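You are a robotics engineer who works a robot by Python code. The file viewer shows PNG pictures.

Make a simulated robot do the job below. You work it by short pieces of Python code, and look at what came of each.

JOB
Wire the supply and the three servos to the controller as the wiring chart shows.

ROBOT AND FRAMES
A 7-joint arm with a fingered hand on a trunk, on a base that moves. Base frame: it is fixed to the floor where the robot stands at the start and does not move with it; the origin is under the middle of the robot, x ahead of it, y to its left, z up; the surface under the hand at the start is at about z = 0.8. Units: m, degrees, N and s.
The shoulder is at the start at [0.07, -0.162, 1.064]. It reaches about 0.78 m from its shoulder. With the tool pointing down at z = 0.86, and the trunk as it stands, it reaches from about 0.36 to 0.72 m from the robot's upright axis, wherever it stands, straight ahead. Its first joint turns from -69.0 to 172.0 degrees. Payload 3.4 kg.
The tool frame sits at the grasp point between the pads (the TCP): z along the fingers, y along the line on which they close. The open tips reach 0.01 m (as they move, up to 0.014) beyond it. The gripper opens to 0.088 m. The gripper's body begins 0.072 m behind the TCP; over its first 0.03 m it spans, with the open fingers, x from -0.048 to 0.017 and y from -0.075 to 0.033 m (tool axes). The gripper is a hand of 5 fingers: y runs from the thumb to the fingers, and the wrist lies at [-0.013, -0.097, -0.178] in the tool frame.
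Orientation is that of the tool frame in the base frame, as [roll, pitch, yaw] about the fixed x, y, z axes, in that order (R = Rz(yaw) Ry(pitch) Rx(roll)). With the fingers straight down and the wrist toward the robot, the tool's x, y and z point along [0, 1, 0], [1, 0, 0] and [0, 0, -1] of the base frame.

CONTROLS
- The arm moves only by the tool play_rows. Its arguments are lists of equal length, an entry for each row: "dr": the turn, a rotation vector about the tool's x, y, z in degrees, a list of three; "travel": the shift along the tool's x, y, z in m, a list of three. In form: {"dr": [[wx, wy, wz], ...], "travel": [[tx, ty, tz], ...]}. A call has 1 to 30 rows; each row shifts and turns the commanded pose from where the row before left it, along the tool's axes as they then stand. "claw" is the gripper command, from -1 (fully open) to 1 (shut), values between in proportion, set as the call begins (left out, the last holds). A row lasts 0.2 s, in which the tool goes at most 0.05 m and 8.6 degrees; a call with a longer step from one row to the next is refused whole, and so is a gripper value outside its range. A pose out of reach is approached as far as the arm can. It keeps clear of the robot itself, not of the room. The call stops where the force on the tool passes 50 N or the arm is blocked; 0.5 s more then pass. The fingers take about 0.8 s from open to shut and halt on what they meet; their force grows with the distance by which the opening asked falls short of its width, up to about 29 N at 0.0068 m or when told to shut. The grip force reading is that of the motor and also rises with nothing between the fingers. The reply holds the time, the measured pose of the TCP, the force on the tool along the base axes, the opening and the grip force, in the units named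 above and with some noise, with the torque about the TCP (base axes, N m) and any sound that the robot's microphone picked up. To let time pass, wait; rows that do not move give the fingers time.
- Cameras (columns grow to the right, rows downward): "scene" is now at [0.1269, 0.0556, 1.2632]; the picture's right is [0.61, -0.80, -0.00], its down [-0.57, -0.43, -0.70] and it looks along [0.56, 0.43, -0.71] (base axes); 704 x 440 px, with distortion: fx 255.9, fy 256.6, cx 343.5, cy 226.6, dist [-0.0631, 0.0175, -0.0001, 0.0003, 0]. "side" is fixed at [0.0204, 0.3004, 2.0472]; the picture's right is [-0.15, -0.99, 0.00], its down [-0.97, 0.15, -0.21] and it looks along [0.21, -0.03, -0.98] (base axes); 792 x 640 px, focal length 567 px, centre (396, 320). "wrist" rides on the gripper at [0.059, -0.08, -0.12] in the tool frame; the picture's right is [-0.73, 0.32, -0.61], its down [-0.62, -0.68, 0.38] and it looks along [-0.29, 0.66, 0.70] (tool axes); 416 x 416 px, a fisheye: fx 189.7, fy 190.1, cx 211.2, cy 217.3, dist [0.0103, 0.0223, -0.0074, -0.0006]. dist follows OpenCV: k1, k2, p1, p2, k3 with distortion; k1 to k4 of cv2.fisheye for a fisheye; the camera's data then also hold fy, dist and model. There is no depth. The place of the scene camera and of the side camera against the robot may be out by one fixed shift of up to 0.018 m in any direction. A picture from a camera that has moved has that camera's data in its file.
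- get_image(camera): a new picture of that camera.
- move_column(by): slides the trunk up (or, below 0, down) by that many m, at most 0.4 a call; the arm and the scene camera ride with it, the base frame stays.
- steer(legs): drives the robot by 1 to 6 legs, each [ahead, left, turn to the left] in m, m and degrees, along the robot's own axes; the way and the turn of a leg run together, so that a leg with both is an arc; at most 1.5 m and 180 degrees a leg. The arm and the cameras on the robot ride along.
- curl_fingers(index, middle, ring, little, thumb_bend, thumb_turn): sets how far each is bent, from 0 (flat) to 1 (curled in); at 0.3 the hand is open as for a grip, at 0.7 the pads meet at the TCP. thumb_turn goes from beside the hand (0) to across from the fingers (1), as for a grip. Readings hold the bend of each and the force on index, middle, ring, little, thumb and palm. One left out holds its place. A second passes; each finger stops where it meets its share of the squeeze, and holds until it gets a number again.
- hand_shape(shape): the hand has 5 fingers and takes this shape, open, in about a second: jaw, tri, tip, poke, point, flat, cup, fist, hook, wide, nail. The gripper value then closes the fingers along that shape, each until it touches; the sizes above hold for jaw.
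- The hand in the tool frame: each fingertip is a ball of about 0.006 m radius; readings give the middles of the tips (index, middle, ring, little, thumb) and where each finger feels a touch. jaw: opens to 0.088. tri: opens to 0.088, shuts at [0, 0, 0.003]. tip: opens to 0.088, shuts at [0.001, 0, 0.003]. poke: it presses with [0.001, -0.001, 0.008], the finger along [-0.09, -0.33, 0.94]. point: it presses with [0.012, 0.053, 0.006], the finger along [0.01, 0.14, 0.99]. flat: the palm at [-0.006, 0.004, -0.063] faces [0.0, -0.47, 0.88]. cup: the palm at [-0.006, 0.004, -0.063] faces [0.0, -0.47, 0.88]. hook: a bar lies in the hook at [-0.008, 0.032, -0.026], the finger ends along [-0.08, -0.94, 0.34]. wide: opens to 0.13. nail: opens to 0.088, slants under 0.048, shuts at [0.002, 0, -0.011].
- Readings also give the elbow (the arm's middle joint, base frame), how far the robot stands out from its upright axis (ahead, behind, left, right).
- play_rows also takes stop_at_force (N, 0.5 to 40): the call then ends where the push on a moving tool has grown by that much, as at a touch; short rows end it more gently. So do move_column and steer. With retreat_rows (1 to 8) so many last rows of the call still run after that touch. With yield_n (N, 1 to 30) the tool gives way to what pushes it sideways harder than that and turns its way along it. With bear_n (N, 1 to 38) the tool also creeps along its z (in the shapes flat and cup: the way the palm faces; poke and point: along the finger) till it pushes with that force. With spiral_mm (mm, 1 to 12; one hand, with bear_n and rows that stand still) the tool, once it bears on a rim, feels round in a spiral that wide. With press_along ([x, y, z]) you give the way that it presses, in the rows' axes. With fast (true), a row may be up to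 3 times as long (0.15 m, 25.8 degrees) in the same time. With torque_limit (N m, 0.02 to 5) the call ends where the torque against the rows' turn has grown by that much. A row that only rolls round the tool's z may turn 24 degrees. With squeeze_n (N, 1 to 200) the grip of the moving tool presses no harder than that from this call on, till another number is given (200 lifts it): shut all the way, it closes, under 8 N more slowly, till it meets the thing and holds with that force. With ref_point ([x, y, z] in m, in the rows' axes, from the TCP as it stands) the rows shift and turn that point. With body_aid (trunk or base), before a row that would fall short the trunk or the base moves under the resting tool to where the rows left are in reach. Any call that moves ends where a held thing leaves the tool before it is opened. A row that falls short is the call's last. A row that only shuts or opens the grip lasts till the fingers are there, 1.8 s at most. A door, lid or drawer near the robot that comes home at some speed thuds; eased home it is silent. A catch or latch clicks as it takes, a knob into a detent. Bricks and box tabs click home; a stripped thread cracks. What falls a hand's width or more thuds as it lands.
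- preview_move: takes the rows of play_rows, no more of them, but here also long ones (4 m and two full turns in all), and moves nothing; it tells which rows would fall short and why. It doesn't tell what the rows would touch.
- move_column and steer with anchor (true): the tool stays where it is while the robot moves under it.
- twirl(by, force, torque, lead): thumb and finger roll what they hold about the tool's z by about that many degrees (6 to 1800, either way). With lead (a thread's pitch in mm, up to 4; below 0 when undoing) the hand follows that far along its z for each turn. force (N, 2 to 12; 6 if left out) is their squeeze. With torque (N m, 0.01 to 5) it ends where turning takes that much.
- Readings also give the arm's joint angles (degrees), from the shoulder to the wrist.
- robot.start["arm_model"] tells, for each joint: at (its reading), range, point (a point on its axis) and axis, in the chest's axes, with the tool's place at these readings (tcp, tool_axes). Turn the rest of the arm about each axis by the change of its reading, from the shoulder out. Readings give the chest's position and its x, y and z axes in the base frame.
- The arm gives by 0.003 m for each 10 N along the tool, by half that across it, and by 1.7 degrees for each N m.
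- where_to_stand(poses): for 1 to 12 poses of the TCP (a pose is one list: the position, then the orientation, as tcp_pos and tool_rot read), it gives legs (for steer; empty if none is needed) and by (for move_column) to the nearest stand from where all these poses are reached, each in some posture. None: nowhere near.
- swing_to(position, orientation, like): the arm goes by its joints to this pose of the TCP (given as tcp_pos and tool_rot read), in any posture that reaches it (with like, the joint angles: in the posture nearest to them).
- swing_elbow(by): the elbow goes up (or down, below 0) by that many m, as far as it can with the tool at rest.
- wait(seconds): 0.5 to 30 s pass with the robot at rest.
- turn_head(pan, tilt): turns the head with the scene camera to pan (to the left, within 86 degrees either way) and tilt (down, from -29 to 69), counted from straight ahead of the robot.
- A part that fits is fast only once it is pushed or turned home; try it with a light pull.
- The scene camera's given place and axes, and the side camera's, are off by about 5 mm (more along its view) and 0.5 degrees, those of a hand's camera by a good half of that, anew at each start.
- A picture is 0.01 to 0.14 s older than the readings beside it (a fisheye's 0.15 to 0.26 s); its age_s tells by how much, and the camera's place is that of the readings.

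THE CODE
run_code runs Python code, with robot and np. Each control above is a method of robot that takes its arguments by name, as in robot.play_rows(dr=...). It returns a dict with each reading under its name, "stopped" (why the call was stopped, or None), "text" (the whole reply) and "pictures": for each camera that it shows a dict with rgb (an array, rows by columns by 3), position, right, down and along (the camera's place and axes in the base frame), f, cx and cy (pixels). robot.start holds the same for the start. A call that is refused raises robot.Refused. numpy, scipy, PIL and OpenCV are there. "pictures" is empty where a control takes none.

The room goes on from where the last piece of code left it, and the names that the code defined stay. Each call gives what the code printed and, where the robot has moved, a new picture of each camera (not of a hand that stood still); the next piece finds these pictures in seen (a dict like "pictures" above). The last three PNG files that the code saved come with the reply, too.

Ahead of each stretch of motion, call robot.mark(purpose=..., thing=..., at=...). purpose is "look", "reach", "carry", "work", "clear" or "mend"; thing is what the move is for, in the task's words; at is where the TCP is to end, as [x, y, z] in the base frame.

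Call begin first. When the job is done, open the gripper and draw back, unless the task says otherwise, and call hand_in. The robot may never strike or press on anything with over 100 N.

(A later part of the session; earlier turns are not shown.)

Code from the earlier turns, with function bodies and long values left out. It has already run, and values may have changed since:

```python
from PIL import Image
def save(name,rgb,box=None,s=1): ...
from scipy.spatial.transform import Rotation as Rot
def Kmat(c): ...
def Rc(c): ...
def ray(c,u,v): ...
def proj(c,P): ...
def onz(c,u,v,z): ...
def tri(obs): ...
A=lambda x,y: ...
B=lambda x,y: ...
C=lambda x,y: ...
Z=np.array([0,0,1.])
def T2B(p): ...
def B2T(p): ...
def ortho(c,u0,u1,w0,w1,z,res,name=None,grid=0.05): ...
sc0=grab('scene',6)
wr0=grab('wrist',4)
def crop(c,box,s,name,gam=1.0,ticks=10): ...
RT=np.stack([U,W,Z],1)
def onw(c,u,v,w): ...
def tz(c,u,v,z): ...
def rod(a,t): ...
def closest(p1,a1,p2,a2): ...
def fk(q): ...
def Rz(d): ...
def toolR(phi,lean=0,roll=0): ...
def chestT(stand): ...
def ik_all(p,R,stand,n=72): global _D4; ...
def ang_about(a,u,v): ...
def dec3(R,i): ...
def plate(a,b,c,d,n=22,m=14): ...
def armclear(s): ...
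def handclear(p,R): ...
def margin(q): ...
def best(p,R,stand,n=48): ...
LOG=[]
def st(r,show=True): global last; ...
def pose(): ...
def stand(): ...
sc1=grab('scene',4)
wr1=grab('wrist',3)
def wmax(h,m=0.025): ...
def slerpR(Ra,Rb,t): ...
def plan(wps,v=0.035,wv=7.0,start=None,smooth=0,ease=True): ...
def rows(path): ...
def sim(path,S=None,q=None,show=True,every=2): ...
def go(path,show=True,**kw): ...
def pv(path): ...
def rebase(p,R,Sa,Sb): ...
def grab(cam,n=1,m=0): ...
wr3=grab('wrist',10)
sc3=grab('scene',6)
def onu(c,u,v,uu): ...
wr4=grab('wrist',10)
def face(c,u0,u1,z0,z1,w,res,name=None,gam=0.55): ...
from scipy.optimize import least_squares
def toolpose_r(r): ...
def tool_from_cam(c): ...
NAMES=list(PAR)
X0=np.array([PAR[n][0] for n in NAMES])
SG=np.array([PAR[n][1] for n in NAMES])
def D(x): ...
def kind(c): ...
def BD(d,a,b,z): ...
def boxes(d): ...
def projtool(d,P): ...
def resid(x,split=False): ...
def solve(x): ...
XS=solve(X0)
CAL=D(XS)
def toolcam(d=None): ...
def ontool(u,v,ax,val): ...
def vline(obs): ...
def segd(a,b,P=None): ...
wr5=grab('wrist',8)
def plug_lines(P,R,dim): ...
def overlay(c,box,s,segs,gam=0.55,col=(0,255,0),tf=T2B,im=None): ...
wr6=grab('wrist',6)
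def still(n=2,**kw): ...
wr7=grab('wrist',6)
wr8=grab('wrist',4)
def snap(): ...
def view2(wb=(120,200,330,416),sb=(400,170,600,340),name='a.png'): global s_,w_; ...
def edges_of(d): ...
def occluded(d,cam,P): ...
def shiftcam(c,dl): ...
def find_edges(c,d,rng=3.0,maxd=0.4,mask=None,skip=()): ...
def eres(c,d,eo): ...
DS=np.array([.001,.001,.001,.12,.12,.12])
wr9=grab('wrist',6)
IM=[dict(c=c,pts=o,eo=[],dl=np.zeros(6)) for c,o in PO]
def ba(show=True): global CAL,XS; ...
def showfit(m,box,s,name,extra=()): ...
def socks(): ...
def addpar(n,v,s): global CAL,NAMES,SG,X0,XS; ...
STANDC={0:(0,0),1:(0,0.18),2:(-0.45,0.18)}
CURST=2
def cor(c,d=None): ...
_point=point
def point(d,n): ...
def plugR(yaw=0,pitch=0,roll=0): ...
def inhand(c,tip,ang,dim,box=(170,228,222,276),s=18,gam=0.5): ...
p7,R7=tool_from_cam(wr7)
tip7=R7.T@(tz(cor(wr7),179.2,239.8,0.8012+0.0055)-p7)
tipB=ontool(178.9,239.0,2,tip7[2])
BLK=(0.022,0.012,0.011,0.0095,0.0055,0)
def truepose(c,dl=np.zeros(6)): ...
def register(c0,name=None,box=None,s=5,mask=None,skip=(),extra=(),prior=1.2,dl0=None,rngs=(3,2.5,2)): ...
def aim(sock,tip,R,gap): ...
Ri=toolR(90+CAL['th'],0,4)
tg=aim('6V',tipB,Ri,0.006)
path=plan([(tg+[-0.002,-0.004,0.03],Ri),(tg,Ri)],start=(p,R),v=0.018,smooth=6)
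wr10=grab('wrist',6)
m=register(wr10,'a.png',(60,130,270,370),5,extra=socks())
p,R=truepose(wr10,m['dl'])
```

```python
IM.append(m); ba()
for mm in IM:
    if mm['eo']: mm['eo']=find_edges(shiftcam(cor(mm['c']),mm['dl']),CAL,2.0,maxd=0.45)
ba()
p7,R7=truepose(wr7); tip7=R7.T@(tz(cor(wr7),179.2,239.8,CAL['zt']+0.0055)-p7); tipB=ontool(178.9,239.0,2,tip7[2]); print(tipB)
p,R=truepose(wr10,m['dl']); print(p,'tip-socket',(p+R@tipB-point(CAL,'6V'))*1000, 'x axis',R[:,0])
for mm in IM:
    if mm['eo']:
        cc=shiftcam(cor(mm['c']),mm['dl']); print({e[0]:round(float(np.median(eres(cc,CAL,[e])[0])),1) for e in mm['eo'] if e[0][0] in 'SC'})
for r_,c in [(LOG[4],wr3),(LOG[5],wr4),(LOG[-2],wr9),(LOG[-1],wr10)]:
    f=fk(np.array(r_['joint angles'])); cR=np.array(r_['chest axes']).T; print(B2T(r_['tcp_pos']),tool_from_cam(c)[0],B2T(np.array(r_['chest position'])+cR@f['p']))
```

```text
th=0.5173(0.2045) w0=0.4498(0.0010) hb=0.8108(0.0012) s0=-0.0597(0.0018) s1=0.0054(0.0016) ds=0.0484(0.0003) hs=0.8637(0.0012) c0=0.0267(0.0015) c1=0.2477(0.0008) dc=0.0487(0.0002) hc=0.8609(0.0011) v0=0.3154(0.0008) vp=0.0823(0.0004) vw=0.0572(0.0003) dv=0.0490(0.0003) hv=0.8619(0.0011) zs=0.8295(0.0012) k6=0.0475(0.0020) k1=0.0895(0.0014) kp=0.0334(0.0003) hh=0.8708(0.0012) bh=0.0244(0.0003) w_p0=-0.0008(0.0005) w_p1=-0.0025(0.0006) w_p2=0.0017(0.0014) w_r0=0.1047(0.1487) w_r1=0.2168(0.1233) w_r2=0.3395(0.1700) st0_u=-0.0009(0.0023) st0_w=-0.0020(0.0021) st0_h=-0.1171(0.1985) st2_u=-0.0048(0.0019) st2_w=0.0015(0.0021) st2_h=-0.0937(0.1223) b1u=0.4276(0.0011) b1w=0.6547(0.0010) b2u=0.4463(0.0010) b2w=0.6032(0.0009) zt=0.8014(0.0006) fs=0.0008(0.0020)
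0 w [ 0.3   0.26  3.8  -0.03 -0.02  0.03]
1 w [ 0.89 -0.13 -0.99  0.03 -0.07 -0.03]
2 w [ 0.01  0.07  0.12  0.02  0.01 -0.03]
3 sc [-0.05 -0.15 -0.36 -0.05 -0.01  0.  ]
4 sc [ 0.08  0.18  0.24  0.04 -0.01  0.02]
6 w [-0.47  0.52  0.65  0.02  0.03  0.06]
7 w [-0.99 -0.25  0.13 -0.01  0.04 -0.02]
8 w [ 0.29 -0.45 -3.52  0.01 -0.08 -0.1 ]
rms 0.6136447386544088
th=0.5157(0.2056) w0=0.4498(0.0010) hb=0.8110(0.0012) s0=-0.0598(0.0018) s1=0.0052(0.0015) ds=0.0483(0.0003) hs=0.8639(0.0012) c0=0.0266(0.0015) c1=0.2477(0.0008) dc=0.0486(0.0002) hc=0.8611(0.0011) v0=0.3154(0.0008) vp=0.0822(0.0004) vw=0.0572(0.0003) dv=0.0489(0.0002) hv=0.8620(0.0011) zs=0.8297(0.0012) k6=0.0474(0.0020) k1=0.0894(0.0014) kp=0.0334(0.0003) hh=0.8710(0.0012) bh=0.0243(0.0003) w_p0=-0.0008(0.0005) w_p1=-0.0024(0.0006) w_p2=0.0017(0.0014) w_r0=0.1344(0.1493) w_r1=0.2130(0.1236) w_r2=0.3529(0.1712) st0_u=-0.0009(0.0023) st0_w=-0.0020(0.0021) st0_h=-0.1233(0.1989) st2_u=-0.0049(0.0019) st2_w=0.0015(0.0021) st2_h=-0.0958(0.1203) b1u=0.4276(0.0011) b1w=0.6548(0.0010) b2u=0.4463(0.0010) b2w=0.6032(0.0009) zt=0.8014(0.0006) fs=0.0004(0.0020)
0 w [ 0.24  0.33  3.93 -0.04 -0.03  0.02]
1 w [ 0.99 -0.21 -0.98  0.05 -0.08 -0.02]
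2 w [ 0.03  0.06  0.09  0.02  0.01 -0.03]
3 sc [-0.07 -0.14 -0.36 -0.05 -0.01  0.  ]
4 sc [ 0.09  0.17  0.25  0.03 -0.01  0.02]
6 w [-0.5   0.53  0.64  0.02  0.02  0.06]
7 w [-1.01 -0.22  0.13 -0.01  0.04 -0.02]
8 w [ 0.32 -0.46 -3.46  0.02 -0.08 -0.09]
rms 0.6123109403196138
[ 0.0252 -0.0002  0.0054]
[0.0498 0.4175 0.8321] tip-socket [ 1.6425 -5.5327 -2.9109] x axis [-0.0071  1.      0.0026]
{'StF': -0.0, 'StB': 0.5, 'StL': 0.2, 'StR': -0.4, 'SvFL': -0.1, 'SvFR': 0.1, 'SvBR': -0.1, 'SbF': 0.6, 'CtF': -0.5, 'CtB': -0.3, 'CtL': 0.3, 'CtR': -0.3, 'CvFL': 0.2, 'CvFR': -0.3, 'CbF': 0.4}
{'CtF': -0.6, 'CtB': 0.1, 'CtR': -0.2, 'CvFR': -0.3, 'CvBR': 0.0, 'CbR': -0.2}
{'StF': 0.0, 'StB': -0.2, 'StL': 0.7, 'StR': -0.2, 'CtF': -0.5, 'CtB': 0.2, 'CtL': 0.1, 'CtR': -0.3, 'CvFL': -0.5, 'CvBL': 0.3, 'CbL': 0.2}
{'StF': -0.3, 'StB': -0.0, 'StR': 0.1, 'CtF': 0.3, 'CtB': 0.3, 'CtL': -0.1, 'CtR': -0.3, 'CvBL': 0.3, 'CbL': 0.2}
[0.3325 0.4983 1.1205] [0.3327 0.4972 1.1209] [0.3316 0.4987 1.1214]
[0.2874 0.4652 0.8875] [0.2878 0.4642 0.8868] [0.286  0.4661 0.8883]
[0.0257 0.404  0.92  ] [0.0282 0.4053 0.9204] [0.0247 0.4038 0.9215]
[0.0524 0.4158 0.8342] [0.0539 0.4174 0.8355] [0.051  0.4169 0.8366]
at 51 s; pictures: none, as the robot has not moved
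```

```python
robot.mark(purpose='work',thing='black lead into controller 6 V',at=T2B(aim('6V',tipB,Ri,-0.0095)).tolist())
n=Rz(CAL['th'])[:,1]
p1=p+[-0.0014,0.002,0.0025]
path=[(p,R),(p1,R)]+[(p1+n*0.002*k,R) for k in range(1,6)]
pre=pose()[0]
r=go(path,stop_at_force=3,squeeze_n=29); print((pose()[0]-pre)*1000,r['wrist_torque'],r['fingertips'],r.get('touch'))
wr11=grab('wrist',4); wr11['st']=2
m=register(wr11,'a.png',(120,190,250,300),9,extra=socks(),dl0=m['dl']); p,R=truepose(wr11,m['dl']); print(p,'tip-socket',(p+R@tipB-point(CAL,'6V'))*1000)
```

```text
t 52.6 stop stopped in row 6: the force on the tool changed by as much as was asked; the commanded pose now lies on the row's line, as far along as the tool got p [0.0518 0.423  0.8376] phi 90.5 zdir [-0.066  0.003 -0.998] F [-0.8 -0.8 -0.1] w 0.0085 gf 29.2
   q [47.5, 74.7, -117.1, 91.4, 27.5, -51.6, 155.9] el [0.006 0.319 1.266] stand [-0.445  0.179 90.154  1.348]
clock: 52.6
tcp_pos: [0.3852, 0.1822, 0.8376]
tool_rot: [-176.2, -0.2, 32.8]
wrist_force: [-1.1, 0.3, -0.1]
wrist_torque: [-0.04, -0.04, 0.0]
width: 0.0085
finger_force: 29.2
shape: tip
bend: [0.67, 1.0, 1.0, 1.0, 0.65, 1.0]
finger forces: [26.4, 0.0, 0.1, 0.0, 26.0, 0.1]
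fingertips: [[0.0007, 0.0084, 0.0026], [-0.0073, -0.0015, -0.0499], [-0.0203, -0.0046, -0.055], [-0.0312, -0.005, -0.0585], [0.001, -0.0104, 0.0019]]
touch: [[0.0012, 0.008, 0.0031], -, -, -, [0.001, -0.0061, 0.0026]]
joint angles: [47.5, 74.7, -117.1, 91.4, 27.5, -51.6, 155.9]
elbow: [0.2726, 0.1654, 1.2662]
joints allow a turn about the tool's z of: [110.0, -60.0]
trunk travel left (down, up): [-0.833, 0.107]
robot x, y, heading: [-0.0904, 0.4697, 32.4]
stands out: [0.319, 0.261, 0.261, 0.541]
chest position: [-0.0866, 0.4713, 1.3481]
chest axes: [[0.8438, 0.5366, 0.0003], [-0.5366, 0.8438, 0.0026], [0.0012, -0.0023, 1.0]]
head pan, tilt: [0.0, 65.9]
stopped in row 6: the force on the tool changed by as much as was asked; the commanded pose now lies on the row's line, as far along as the tool got
[-0.5354  7.2002  3.4   ] [-0.04, -0.04, 0.0] [[0.0007, 0.0084, 0.0026], [-0.0073, -0.0015, -0.0499], [-0.0203, -0.0046, -0.055], [-0.0312, -0.005, -0.0585], [0.001, -0.0104, 0.0019]] [[0.0012, 0.008, 0.0031], None, None, None, [0.001, -0.0061, 0.0026]]
reg mm/deg [ 0.52  0.01 -3.23  0.03 -0.39  0.13] n 211 mad 0.22
[0.05   0.4234 0.835 ] tip-socket [ 1.7597  0.3512 -0.0194]
at 53 s; pictures: scene, wrist, side, a.png
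```

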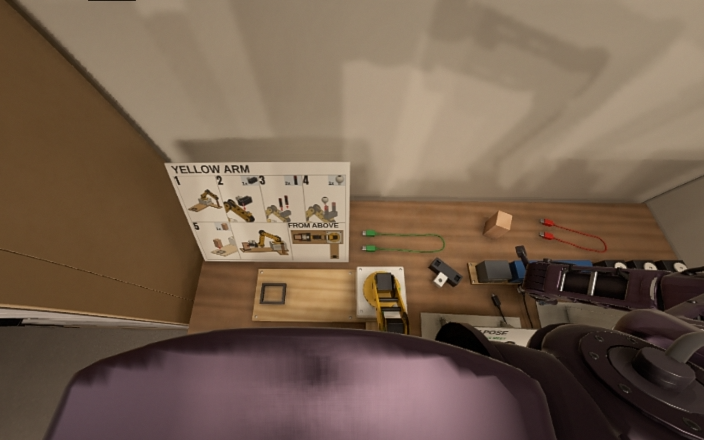

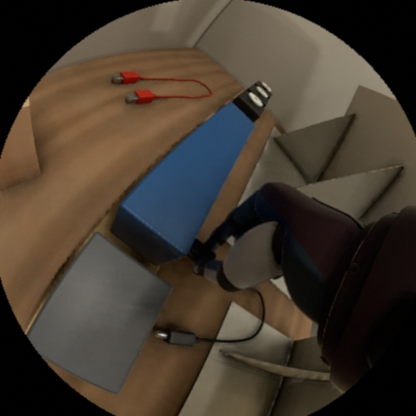

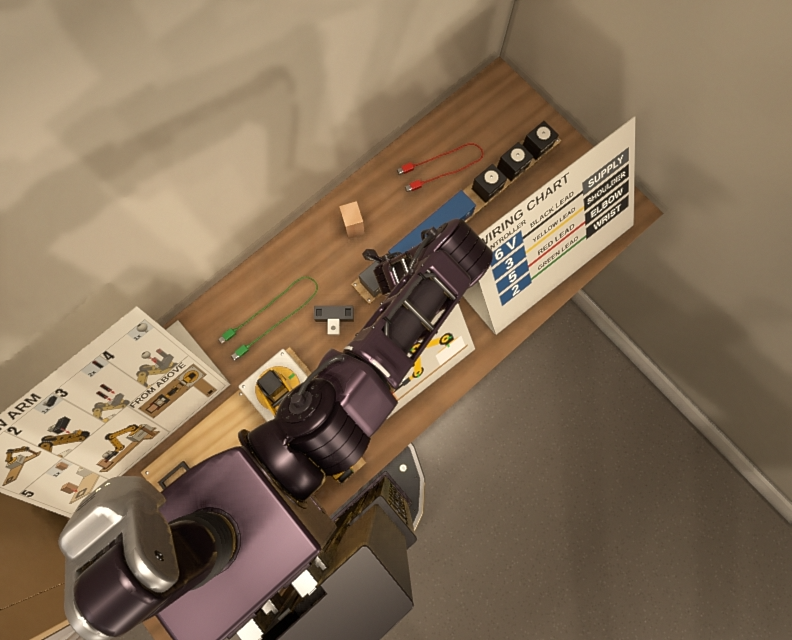

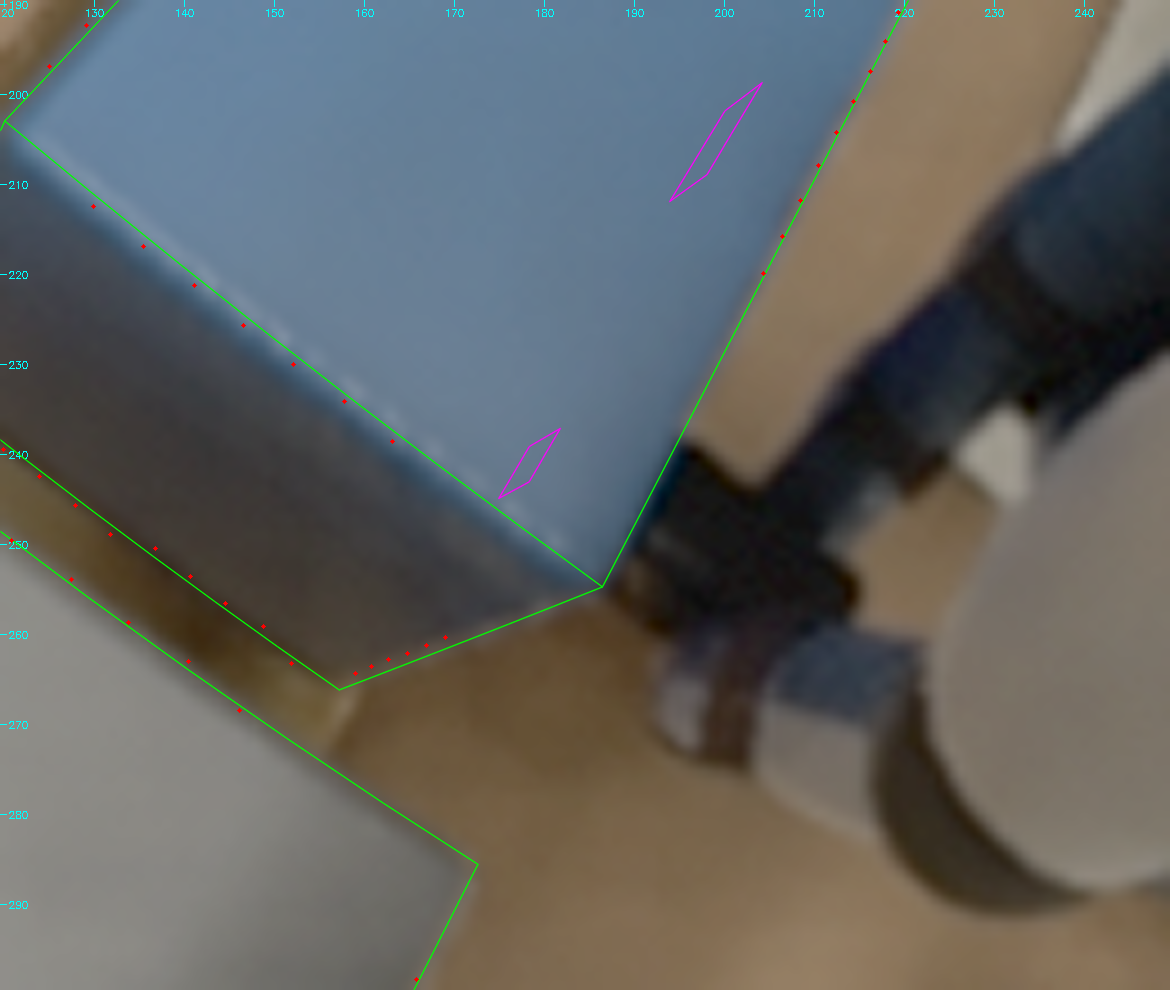

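```python
pre=pose()[0]
r=still(5,bear_n=12,press_along=[1,0,0],spiral_mm=4); print(r['text']); print((pose()[0]-pre)*1000)
wr12=grab('wrist',4); wr12['st']=2
m=register(wr12,'a.png',(120,190,250,300),9,extra=socks(),dl0=m['dl']); p,R=truepose(wr12,m['dl']); print(p,'tip-socket',(p+R@tipB-point(CAL,'6V'))*1000)
```

```text
t 58.3 stop stopped in row 5: it sank and bears again, or is held from two sides; the commanded pose is now the measured one p [0.0518 0.4279 0.8378] phi 90.0 zdir [-0.066 -0.017 -0.998] F [-0.9 -3.5  0.8] w 0.0084 gf 28.6
   q [47.9, 74.1, -116.0, 90.2, 30.5, -52.2, 152.9] el [-0.001  0.319  1.261] stand [-0.446  0.178 90.171  1.348]
clock: 58.3
tcp_pos: [0.3894, 0.1849, 0.8378]
tool_rot: [-176.2, 1.0, 32.3]
wrist_force: [-3.4, -1.1, 0.8]
mean force: [-4.86, -4.31, 0.51]
wrist_torque: [0.03, -0.01, -0.01]
width: 0.0084
finger_force: 28.6
shape: tip
bend: [0.66, 1.0, 1.0, 1.0, 0.66, 1.0]
finger forces: [24.7, 0.0, 0.0, 0.0, 25.8, 0.0]
fingertips: [[0.0013, 0.0098, 0.0027], [-0.0073, -0.0015, -0.0499], [-0.0203, -0.0046, -0.055], [-0.0312, -0.005, -0.0585], [0.0, -0.0094, 0.0018]]
touch: [[-0.0001, 0.0076, 0.004], -, -, -, [0.0008, -0.006, 0.002]]
joint angles: [47.9, 74.1, -116.0, 90.2, 30.5, -52.2, 152.9]
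elbow: [0.2692, 0.1715, 1.2614]
joints allow a turn about the tool's z of: [100.0, -60.0]
the tool went since the first touch: [0.0047, 0.0023, 0.0009]
trunk travel left (down, up): [-0.833, 0.107]
robot x, y, heading: [-0.0903, 0.4697, 32.4]
stands out: [0.329, 0.261, 0.261, 0.542]
chest position: [-0.0881, 0.472, 1.3479]
chest axes: [[0.8437, 0.5369, 0.0006], [-0.5369, 0.8437, 0.0022], [0.0006, -0.0022, 1.0]]
head pan, tilt: [0.0, 65.9]
heard: snap
stopped in row 5: it sank and bears again, or is held from two sides; the commanded pose is now the measured one
[-0.0379  4.9929  0.2   ]
reg mm/deg [ 0.42  0.46 -3.31  0.18 -0.46  0.07] n 216 mad 0.24
[0.0507 0.4293 0.8359] tip-socket [2.7325 6.1983 0.4618]
at 58 s; pictures: scene, wrist, side, a.png
```

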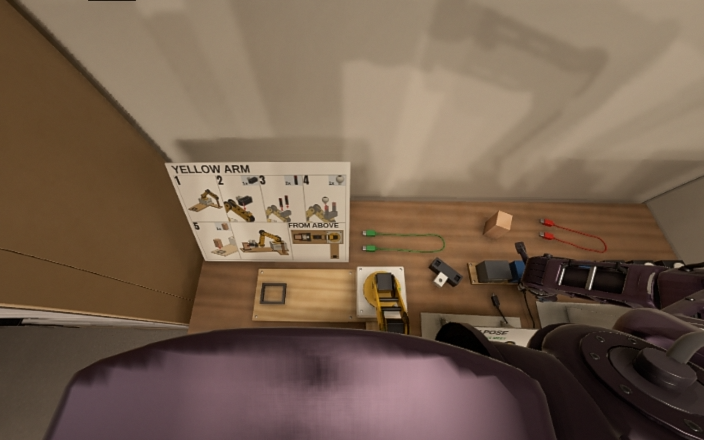

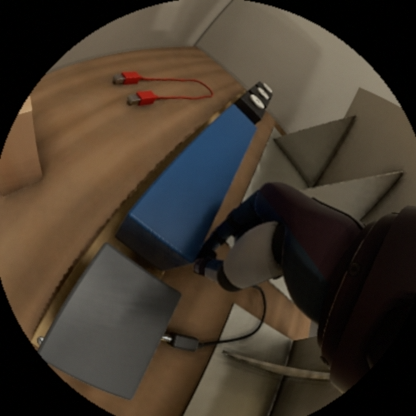

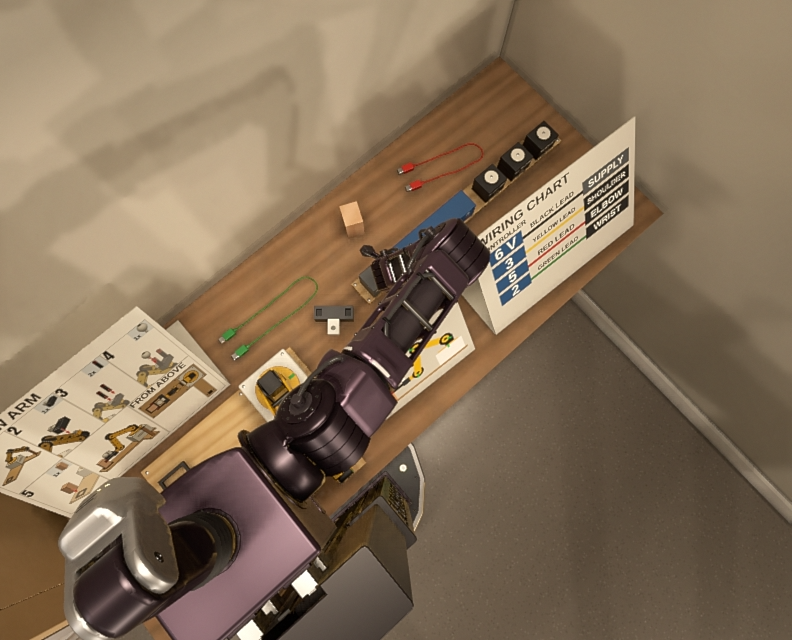

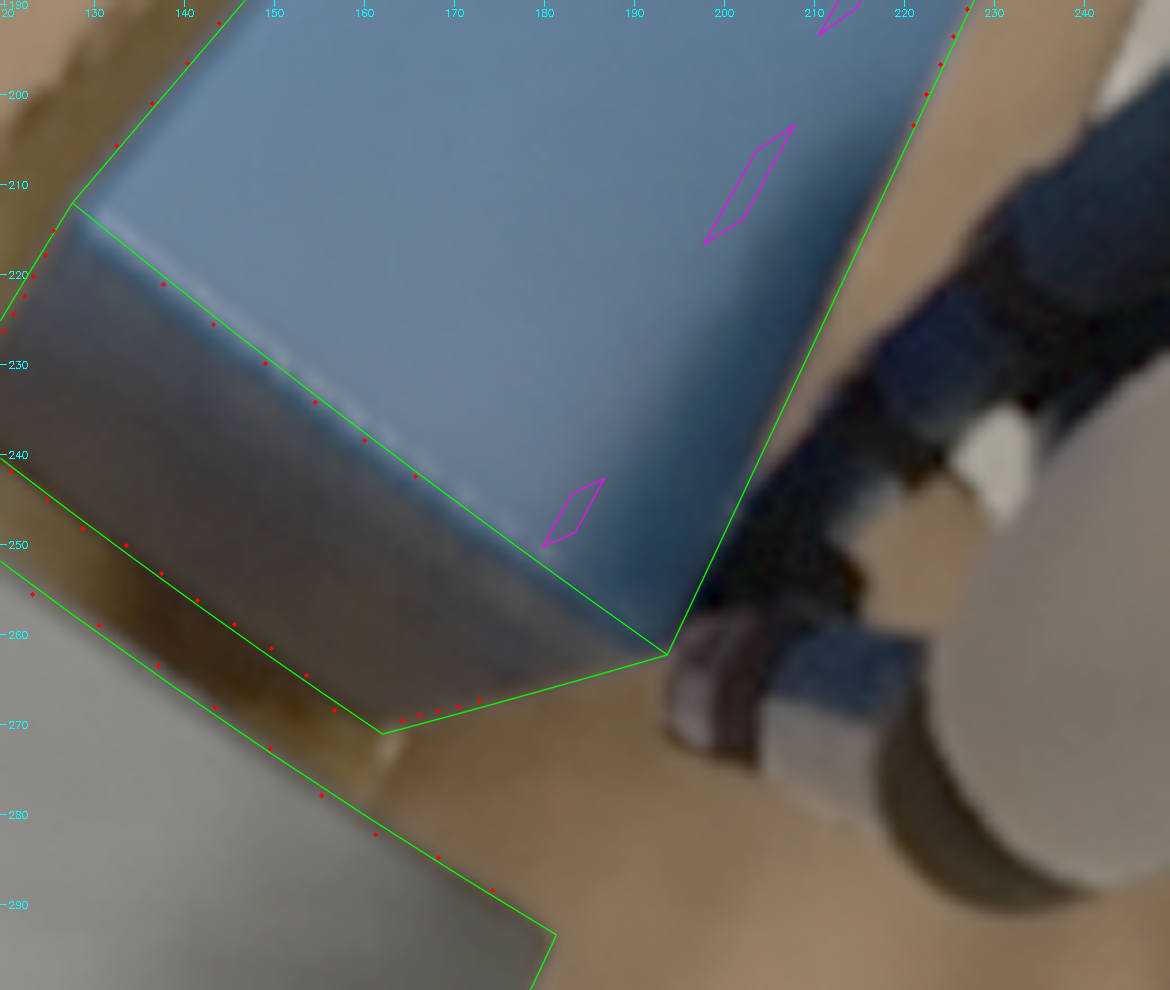

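```python
def along(d,step=0.001,**kw):
    p,R=pose(); k=max(1,int(round(abs(d)/step))); n=Rz(CAL['th'])[:,1]
    return go([(p+n*d*i/k,R) for i in range(k+1)],**kw)
pre=pose()[0]
r=along(0.006,stop_at_force=14); print((pose()[0]-pre)*1000, [l for l in r['text'].split('\n') if 'heard' in l])
wr13=grab('wrist',4); wr13['st']=2
m=register(wr13,'a.png',(120,190,250,300),9,extra=socks(),dl0=m['dl']); p,R=truepose(wr13,m['dl']); print(p,'tip-socket',(p+R@tipB-point(CAL,'6V'))*1000)
```

```text
t 59.9 stop None p [0.0516 0.4295 0.8372] phi 89.9 zdir [-0.066 -0.017 -0.998] F [ -1.5 -10.1   0.6] w 0.0083 gf 28.3
   q [48.2, 73.7, -115.8, 89.5, 31.5, -52.3, 151.9] el [0.003 0.325 1.263] stand [-0.446  0.175 90.138  1.347]
[-0.204   1.5487 -0.6   ] []
reg mm/deg [ 1.23  0.6  -0.31 -0.05 -0.21 -0.06] n 218 mad 0.28
[0.0504 0.4316 0.8371] tip-socket [2.4835 8.4548 1.5166]
at 60 s; pictures: scene, wrist, side, a.png
```

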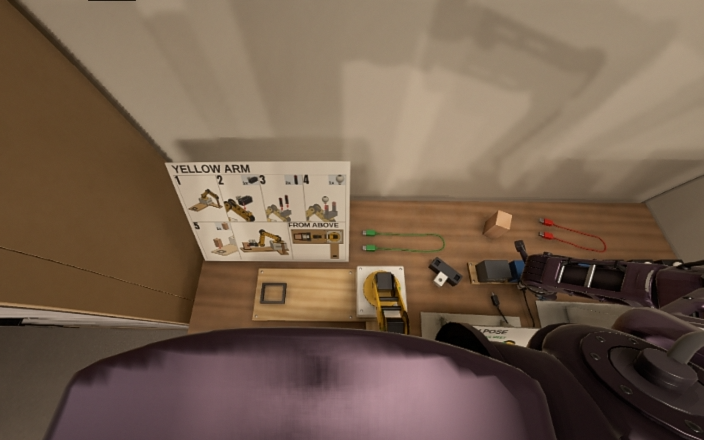

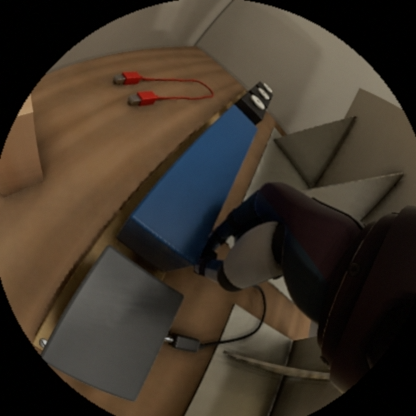

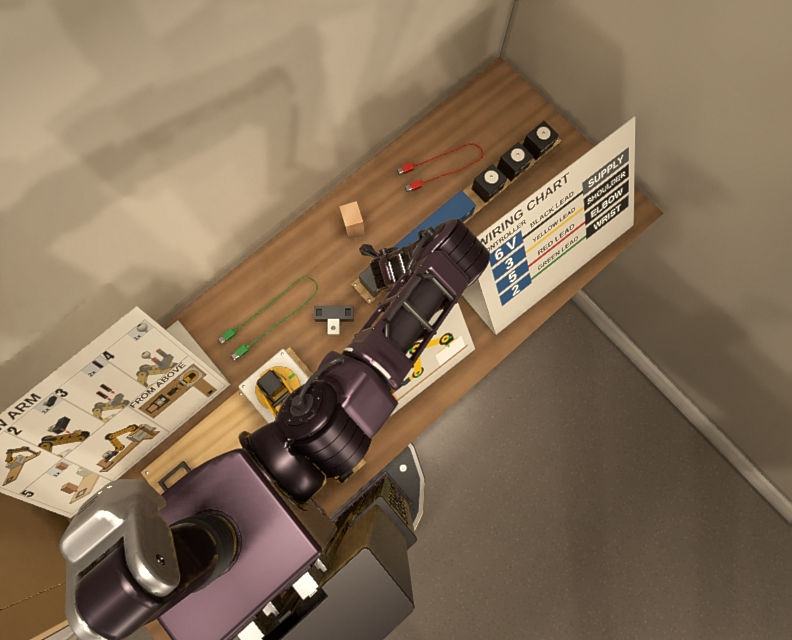

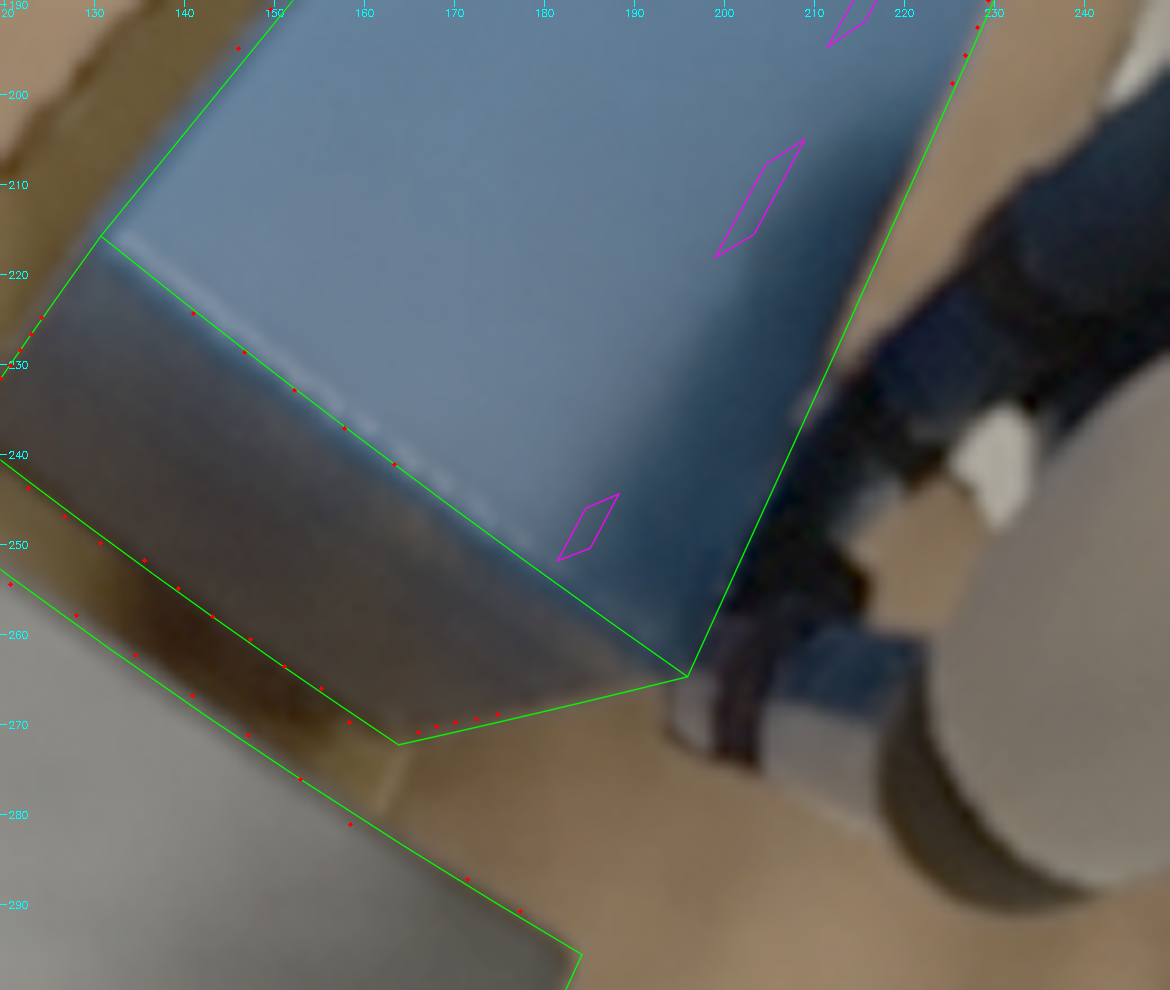

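```python
print(last['fingertips'],last.get('touch'))
pre=pose()[0]
r=along(0.004,stop_at_force=7); print((pose()[0]-pre)*1000, [l for l in r['text'].split('\n') if 'heard' in l]); print(last['fingertips'],last.get('touch'),last['wrist_torque'])
wr14=grab('wrist',4); wr14['st']=2
m=register(wr14,'a.png',(120,190,250,300),9,extra=socks(),dl0=m['dl']); p,R=truepose(wr14,m['dl']); print(p,'tip-socket',(p+R@tipB-point(CAL,'6V'))*1000)
Image.fromarray(np.hstack([crop(c,(185,228,230,278),10,None,0.4,5) for c in (wr11,wr12,wr13,wr14)])).save('b.png')
```

```text
[[0.0013, 0.0098, 0.0027], [-0.0073, -0.0015, -0.0499], [-0.0203, -0.0046, -0.055], [-0.0312, -0.005, -0.0585], [0.0, -0.0094, 0.0018]] [[0.0006, 0.0088, 0.003], None, None, None, [-0.0003, -0.0058, 0.0016]]
t 61.1 stop None p [0.0523 0.4315 0.8378] phi 89.9 zdir [-0.066 -0.023 -0.998] F [ -1.7 -14.5   1.7] w 0.0082 gf 28.5
   q [48.3, 73.3, -115.6, 89.1, 32.1, -52.4, 151.3] el [0.003 0.327 1.262] stand [-0.445  0.175 90.125  1.346]
[0.6995 2.0422 0.6   ] []
[[0.0013, 0.0098, 0.0027], [-0.0073, -0.0015, -0.0499], [-0.0203, -0.0046, -0.055], [-0.0312, -0.005, -0.0585], [-0.0015, -0.0092, 0.0022]] [[0.0004, 0.008, 0.0031], None, None, None, [0.0, -0.0056, 0.0024]] [0.02, 0.05, -0.02]
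reg mm/deg [ 1.31  0.04 -1.89 -0.07 -0.06 -0.08] n 217 mad 0.36
[0.0502 0.4325 0.837 ] tip-socket [2.3667 9.2814 1.4068]
at 61 s; pictures: scene, wrist, side, a.png, b.png
```

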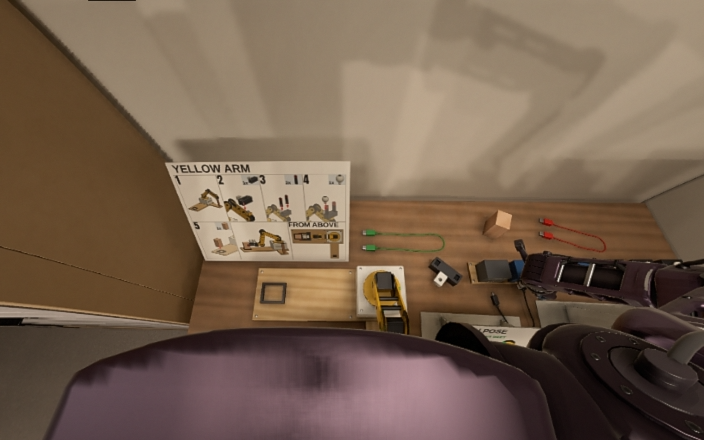

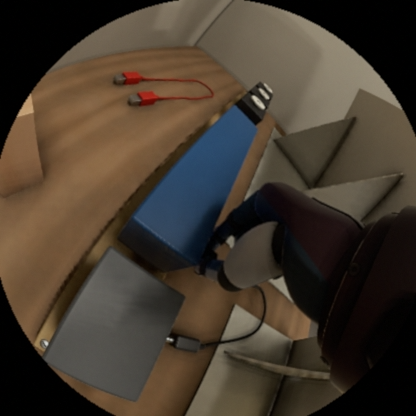

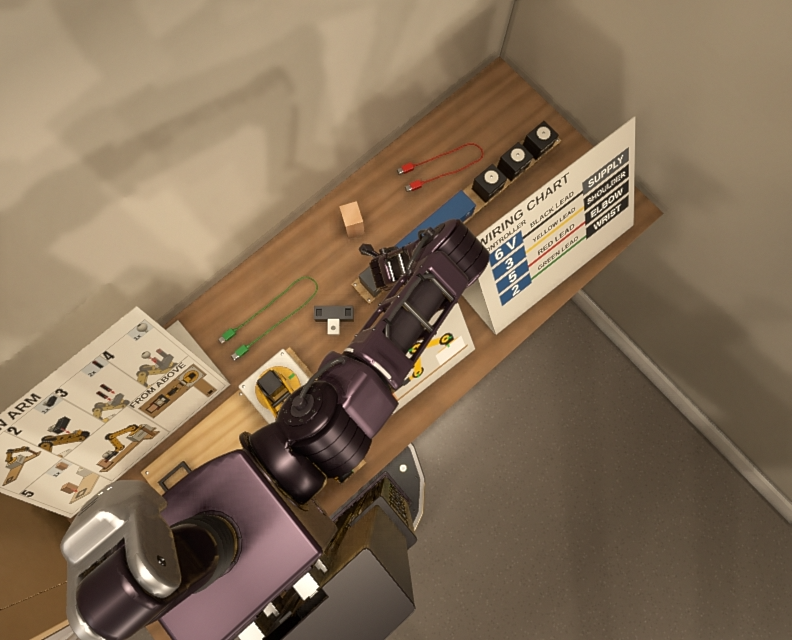

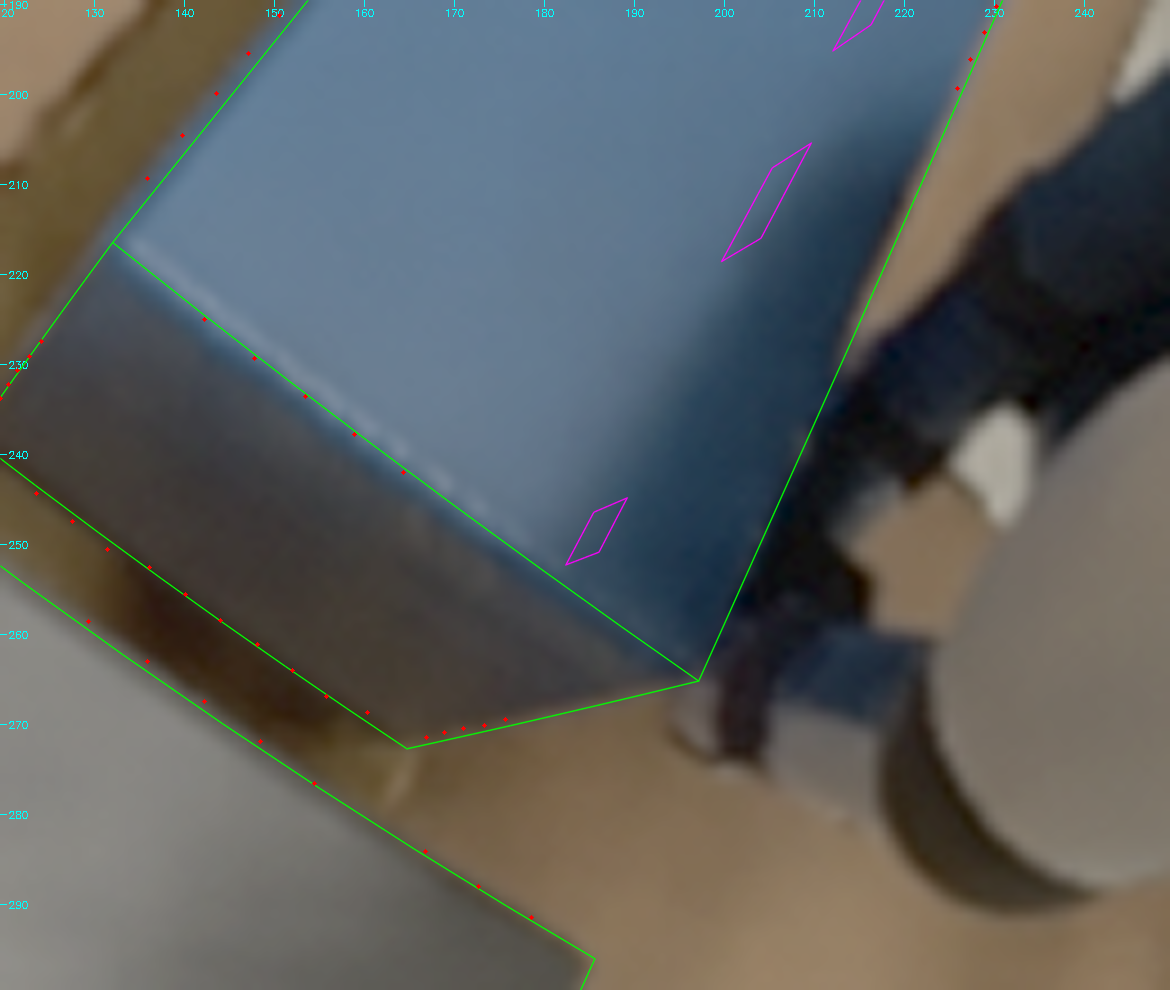

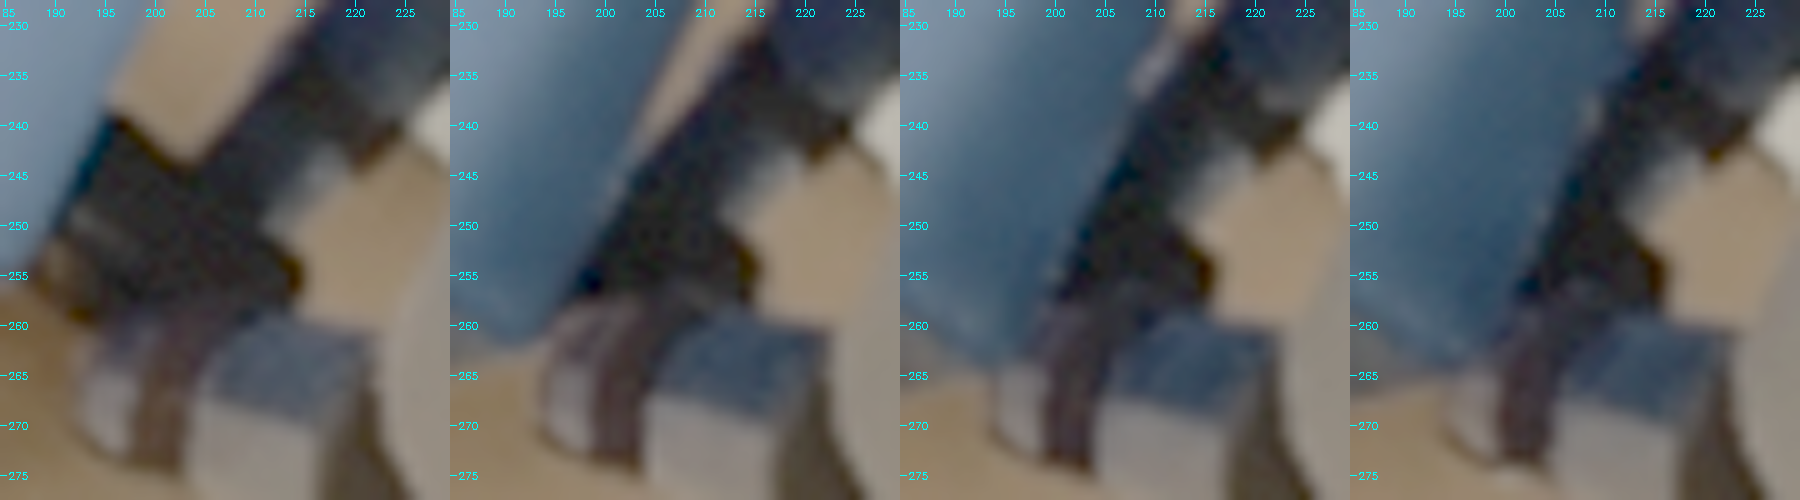

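```python
pre=pose()[0]
p,R=pose(); n=Rz(CAL['th'])[:,1]
r=go([(p-n*d,R) for d in (0,0.003,0.007,0.010,0.012,0.012,0.012,0.012)]); print((pose()[0]-pre)*1000, [l for l in r['text'].split('\n') if 'heard' in l or 'mean' in l],B2T(r['mean force']))
wr15=grab('wrist',4); wr15['st']=2
m=register(wr15,'a.png',(120,190,280,380),6,extra=socks(),dl0=m['dl']); p,R=truepose(wr15,m['dl']); print(p,'tip-socket',(p+R@tipB-point(CAL,'6V'))*1000)
```

```text
t 62.5 stop None p [0.051  0.4281 0.8387] phi 90.1 zdir [-0.066 -0.014 -0.998] F [-2.4 -1.2  2.1] w 0.0083 gf 28.8
   q [47.3, 74.2, -115.4, 90.3, 30.1, -52.1, 153.0] el [0.002 0.322 1.265] stand [-0.445  0.179 90.158  1.347]
[-1.332 -3.417  0.9  ] ['mean force: [-1.8, 1.03, 1.03]'] [-1.8325 -0.9711  1.03  ]
reg mm/deg [ 0.5   0.19 -1.78  0.03 -0.15 -0.01] n 201 mad 0.28
[0.0492 0.4297 0.8364] tip-socket [1.1927 6.5724 0.9742]
at 63 s; pictures: scene, wrist, side, a.png
```

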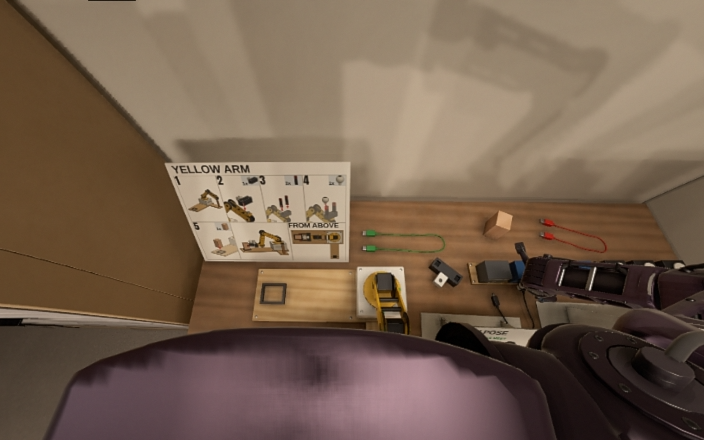

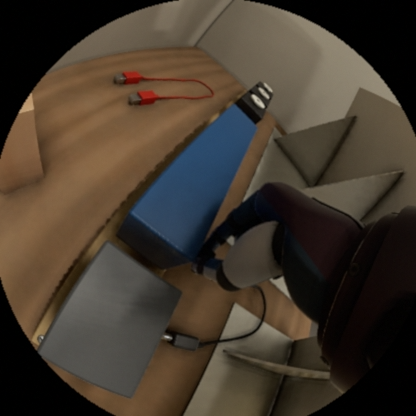

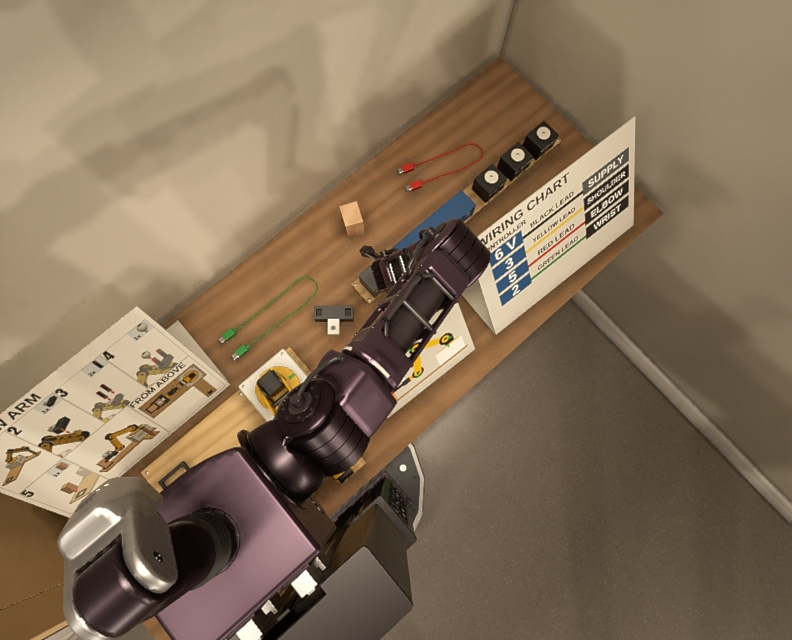

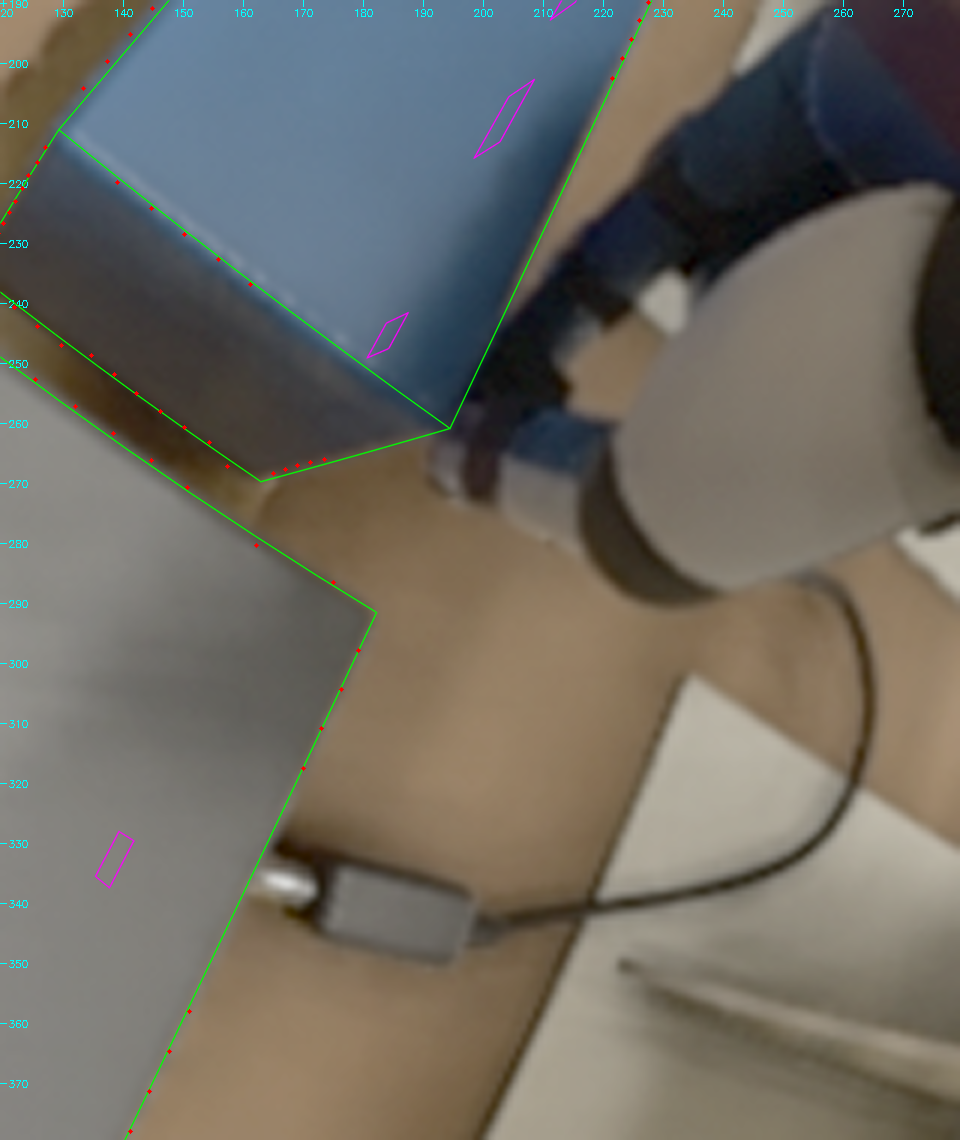

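```python
pre=pose()[0]
p,R=pose()
r=go([(p-n*d,R) for d in (0,0.0015,0.003,0.003,0.003,0.003)]); print((pose()[0]-pre)*1000, [l for l in r['text'].split('\n') if 'heard' in l],B2T(r['mean force']))
wr16=grab('wrist',4); wr16['st']=2
m=register(wr16,None,dl0=m['dl']); p,R=truepose(wr16,m['dl']); print(p,'tip-socket',(p+R@tipB-point(CAL,'6V'))*1000)
cc=shiftcam(cor(wr16),m['dl'])
im=np.hstack([ortho(c,-0.07,0.01,0.35,0.44,CAL['zt']+0.011,0.00012,None,0.01) for c in (cc,)]); Image.fromarray((255*(im/255.)**0.55).astype(np.uint8)).save('a.png')
```

```text
t 63.6 stop None p [0.0515 0.4282 0.839 ] phi 90.2 zdir [-0.07  -0.011 -0.998] F [-2.7  3.8  0.4] w 0.0084 gf 29.6
   q [47.2, 74.5, -115.3, 90.7, 29.7, -52.1, 153.3] el [0.004 0.319 1.264] stand [-0.446  0.18  90.158  1.347]
[0.5518 0.1244 0.3   ] [] [-2.711   2.9915  0.36  ]
reg mm/deg [ 0.68  0.58 -2.22 -0.08 -0.13 -0.08] n 218 mad 0.31
[0.0489 0.4289 0.837 ] tip-socket [0.8033 5.7553 1.6253]
at 64 s; pictures: scene, wrist, side, a.png
```

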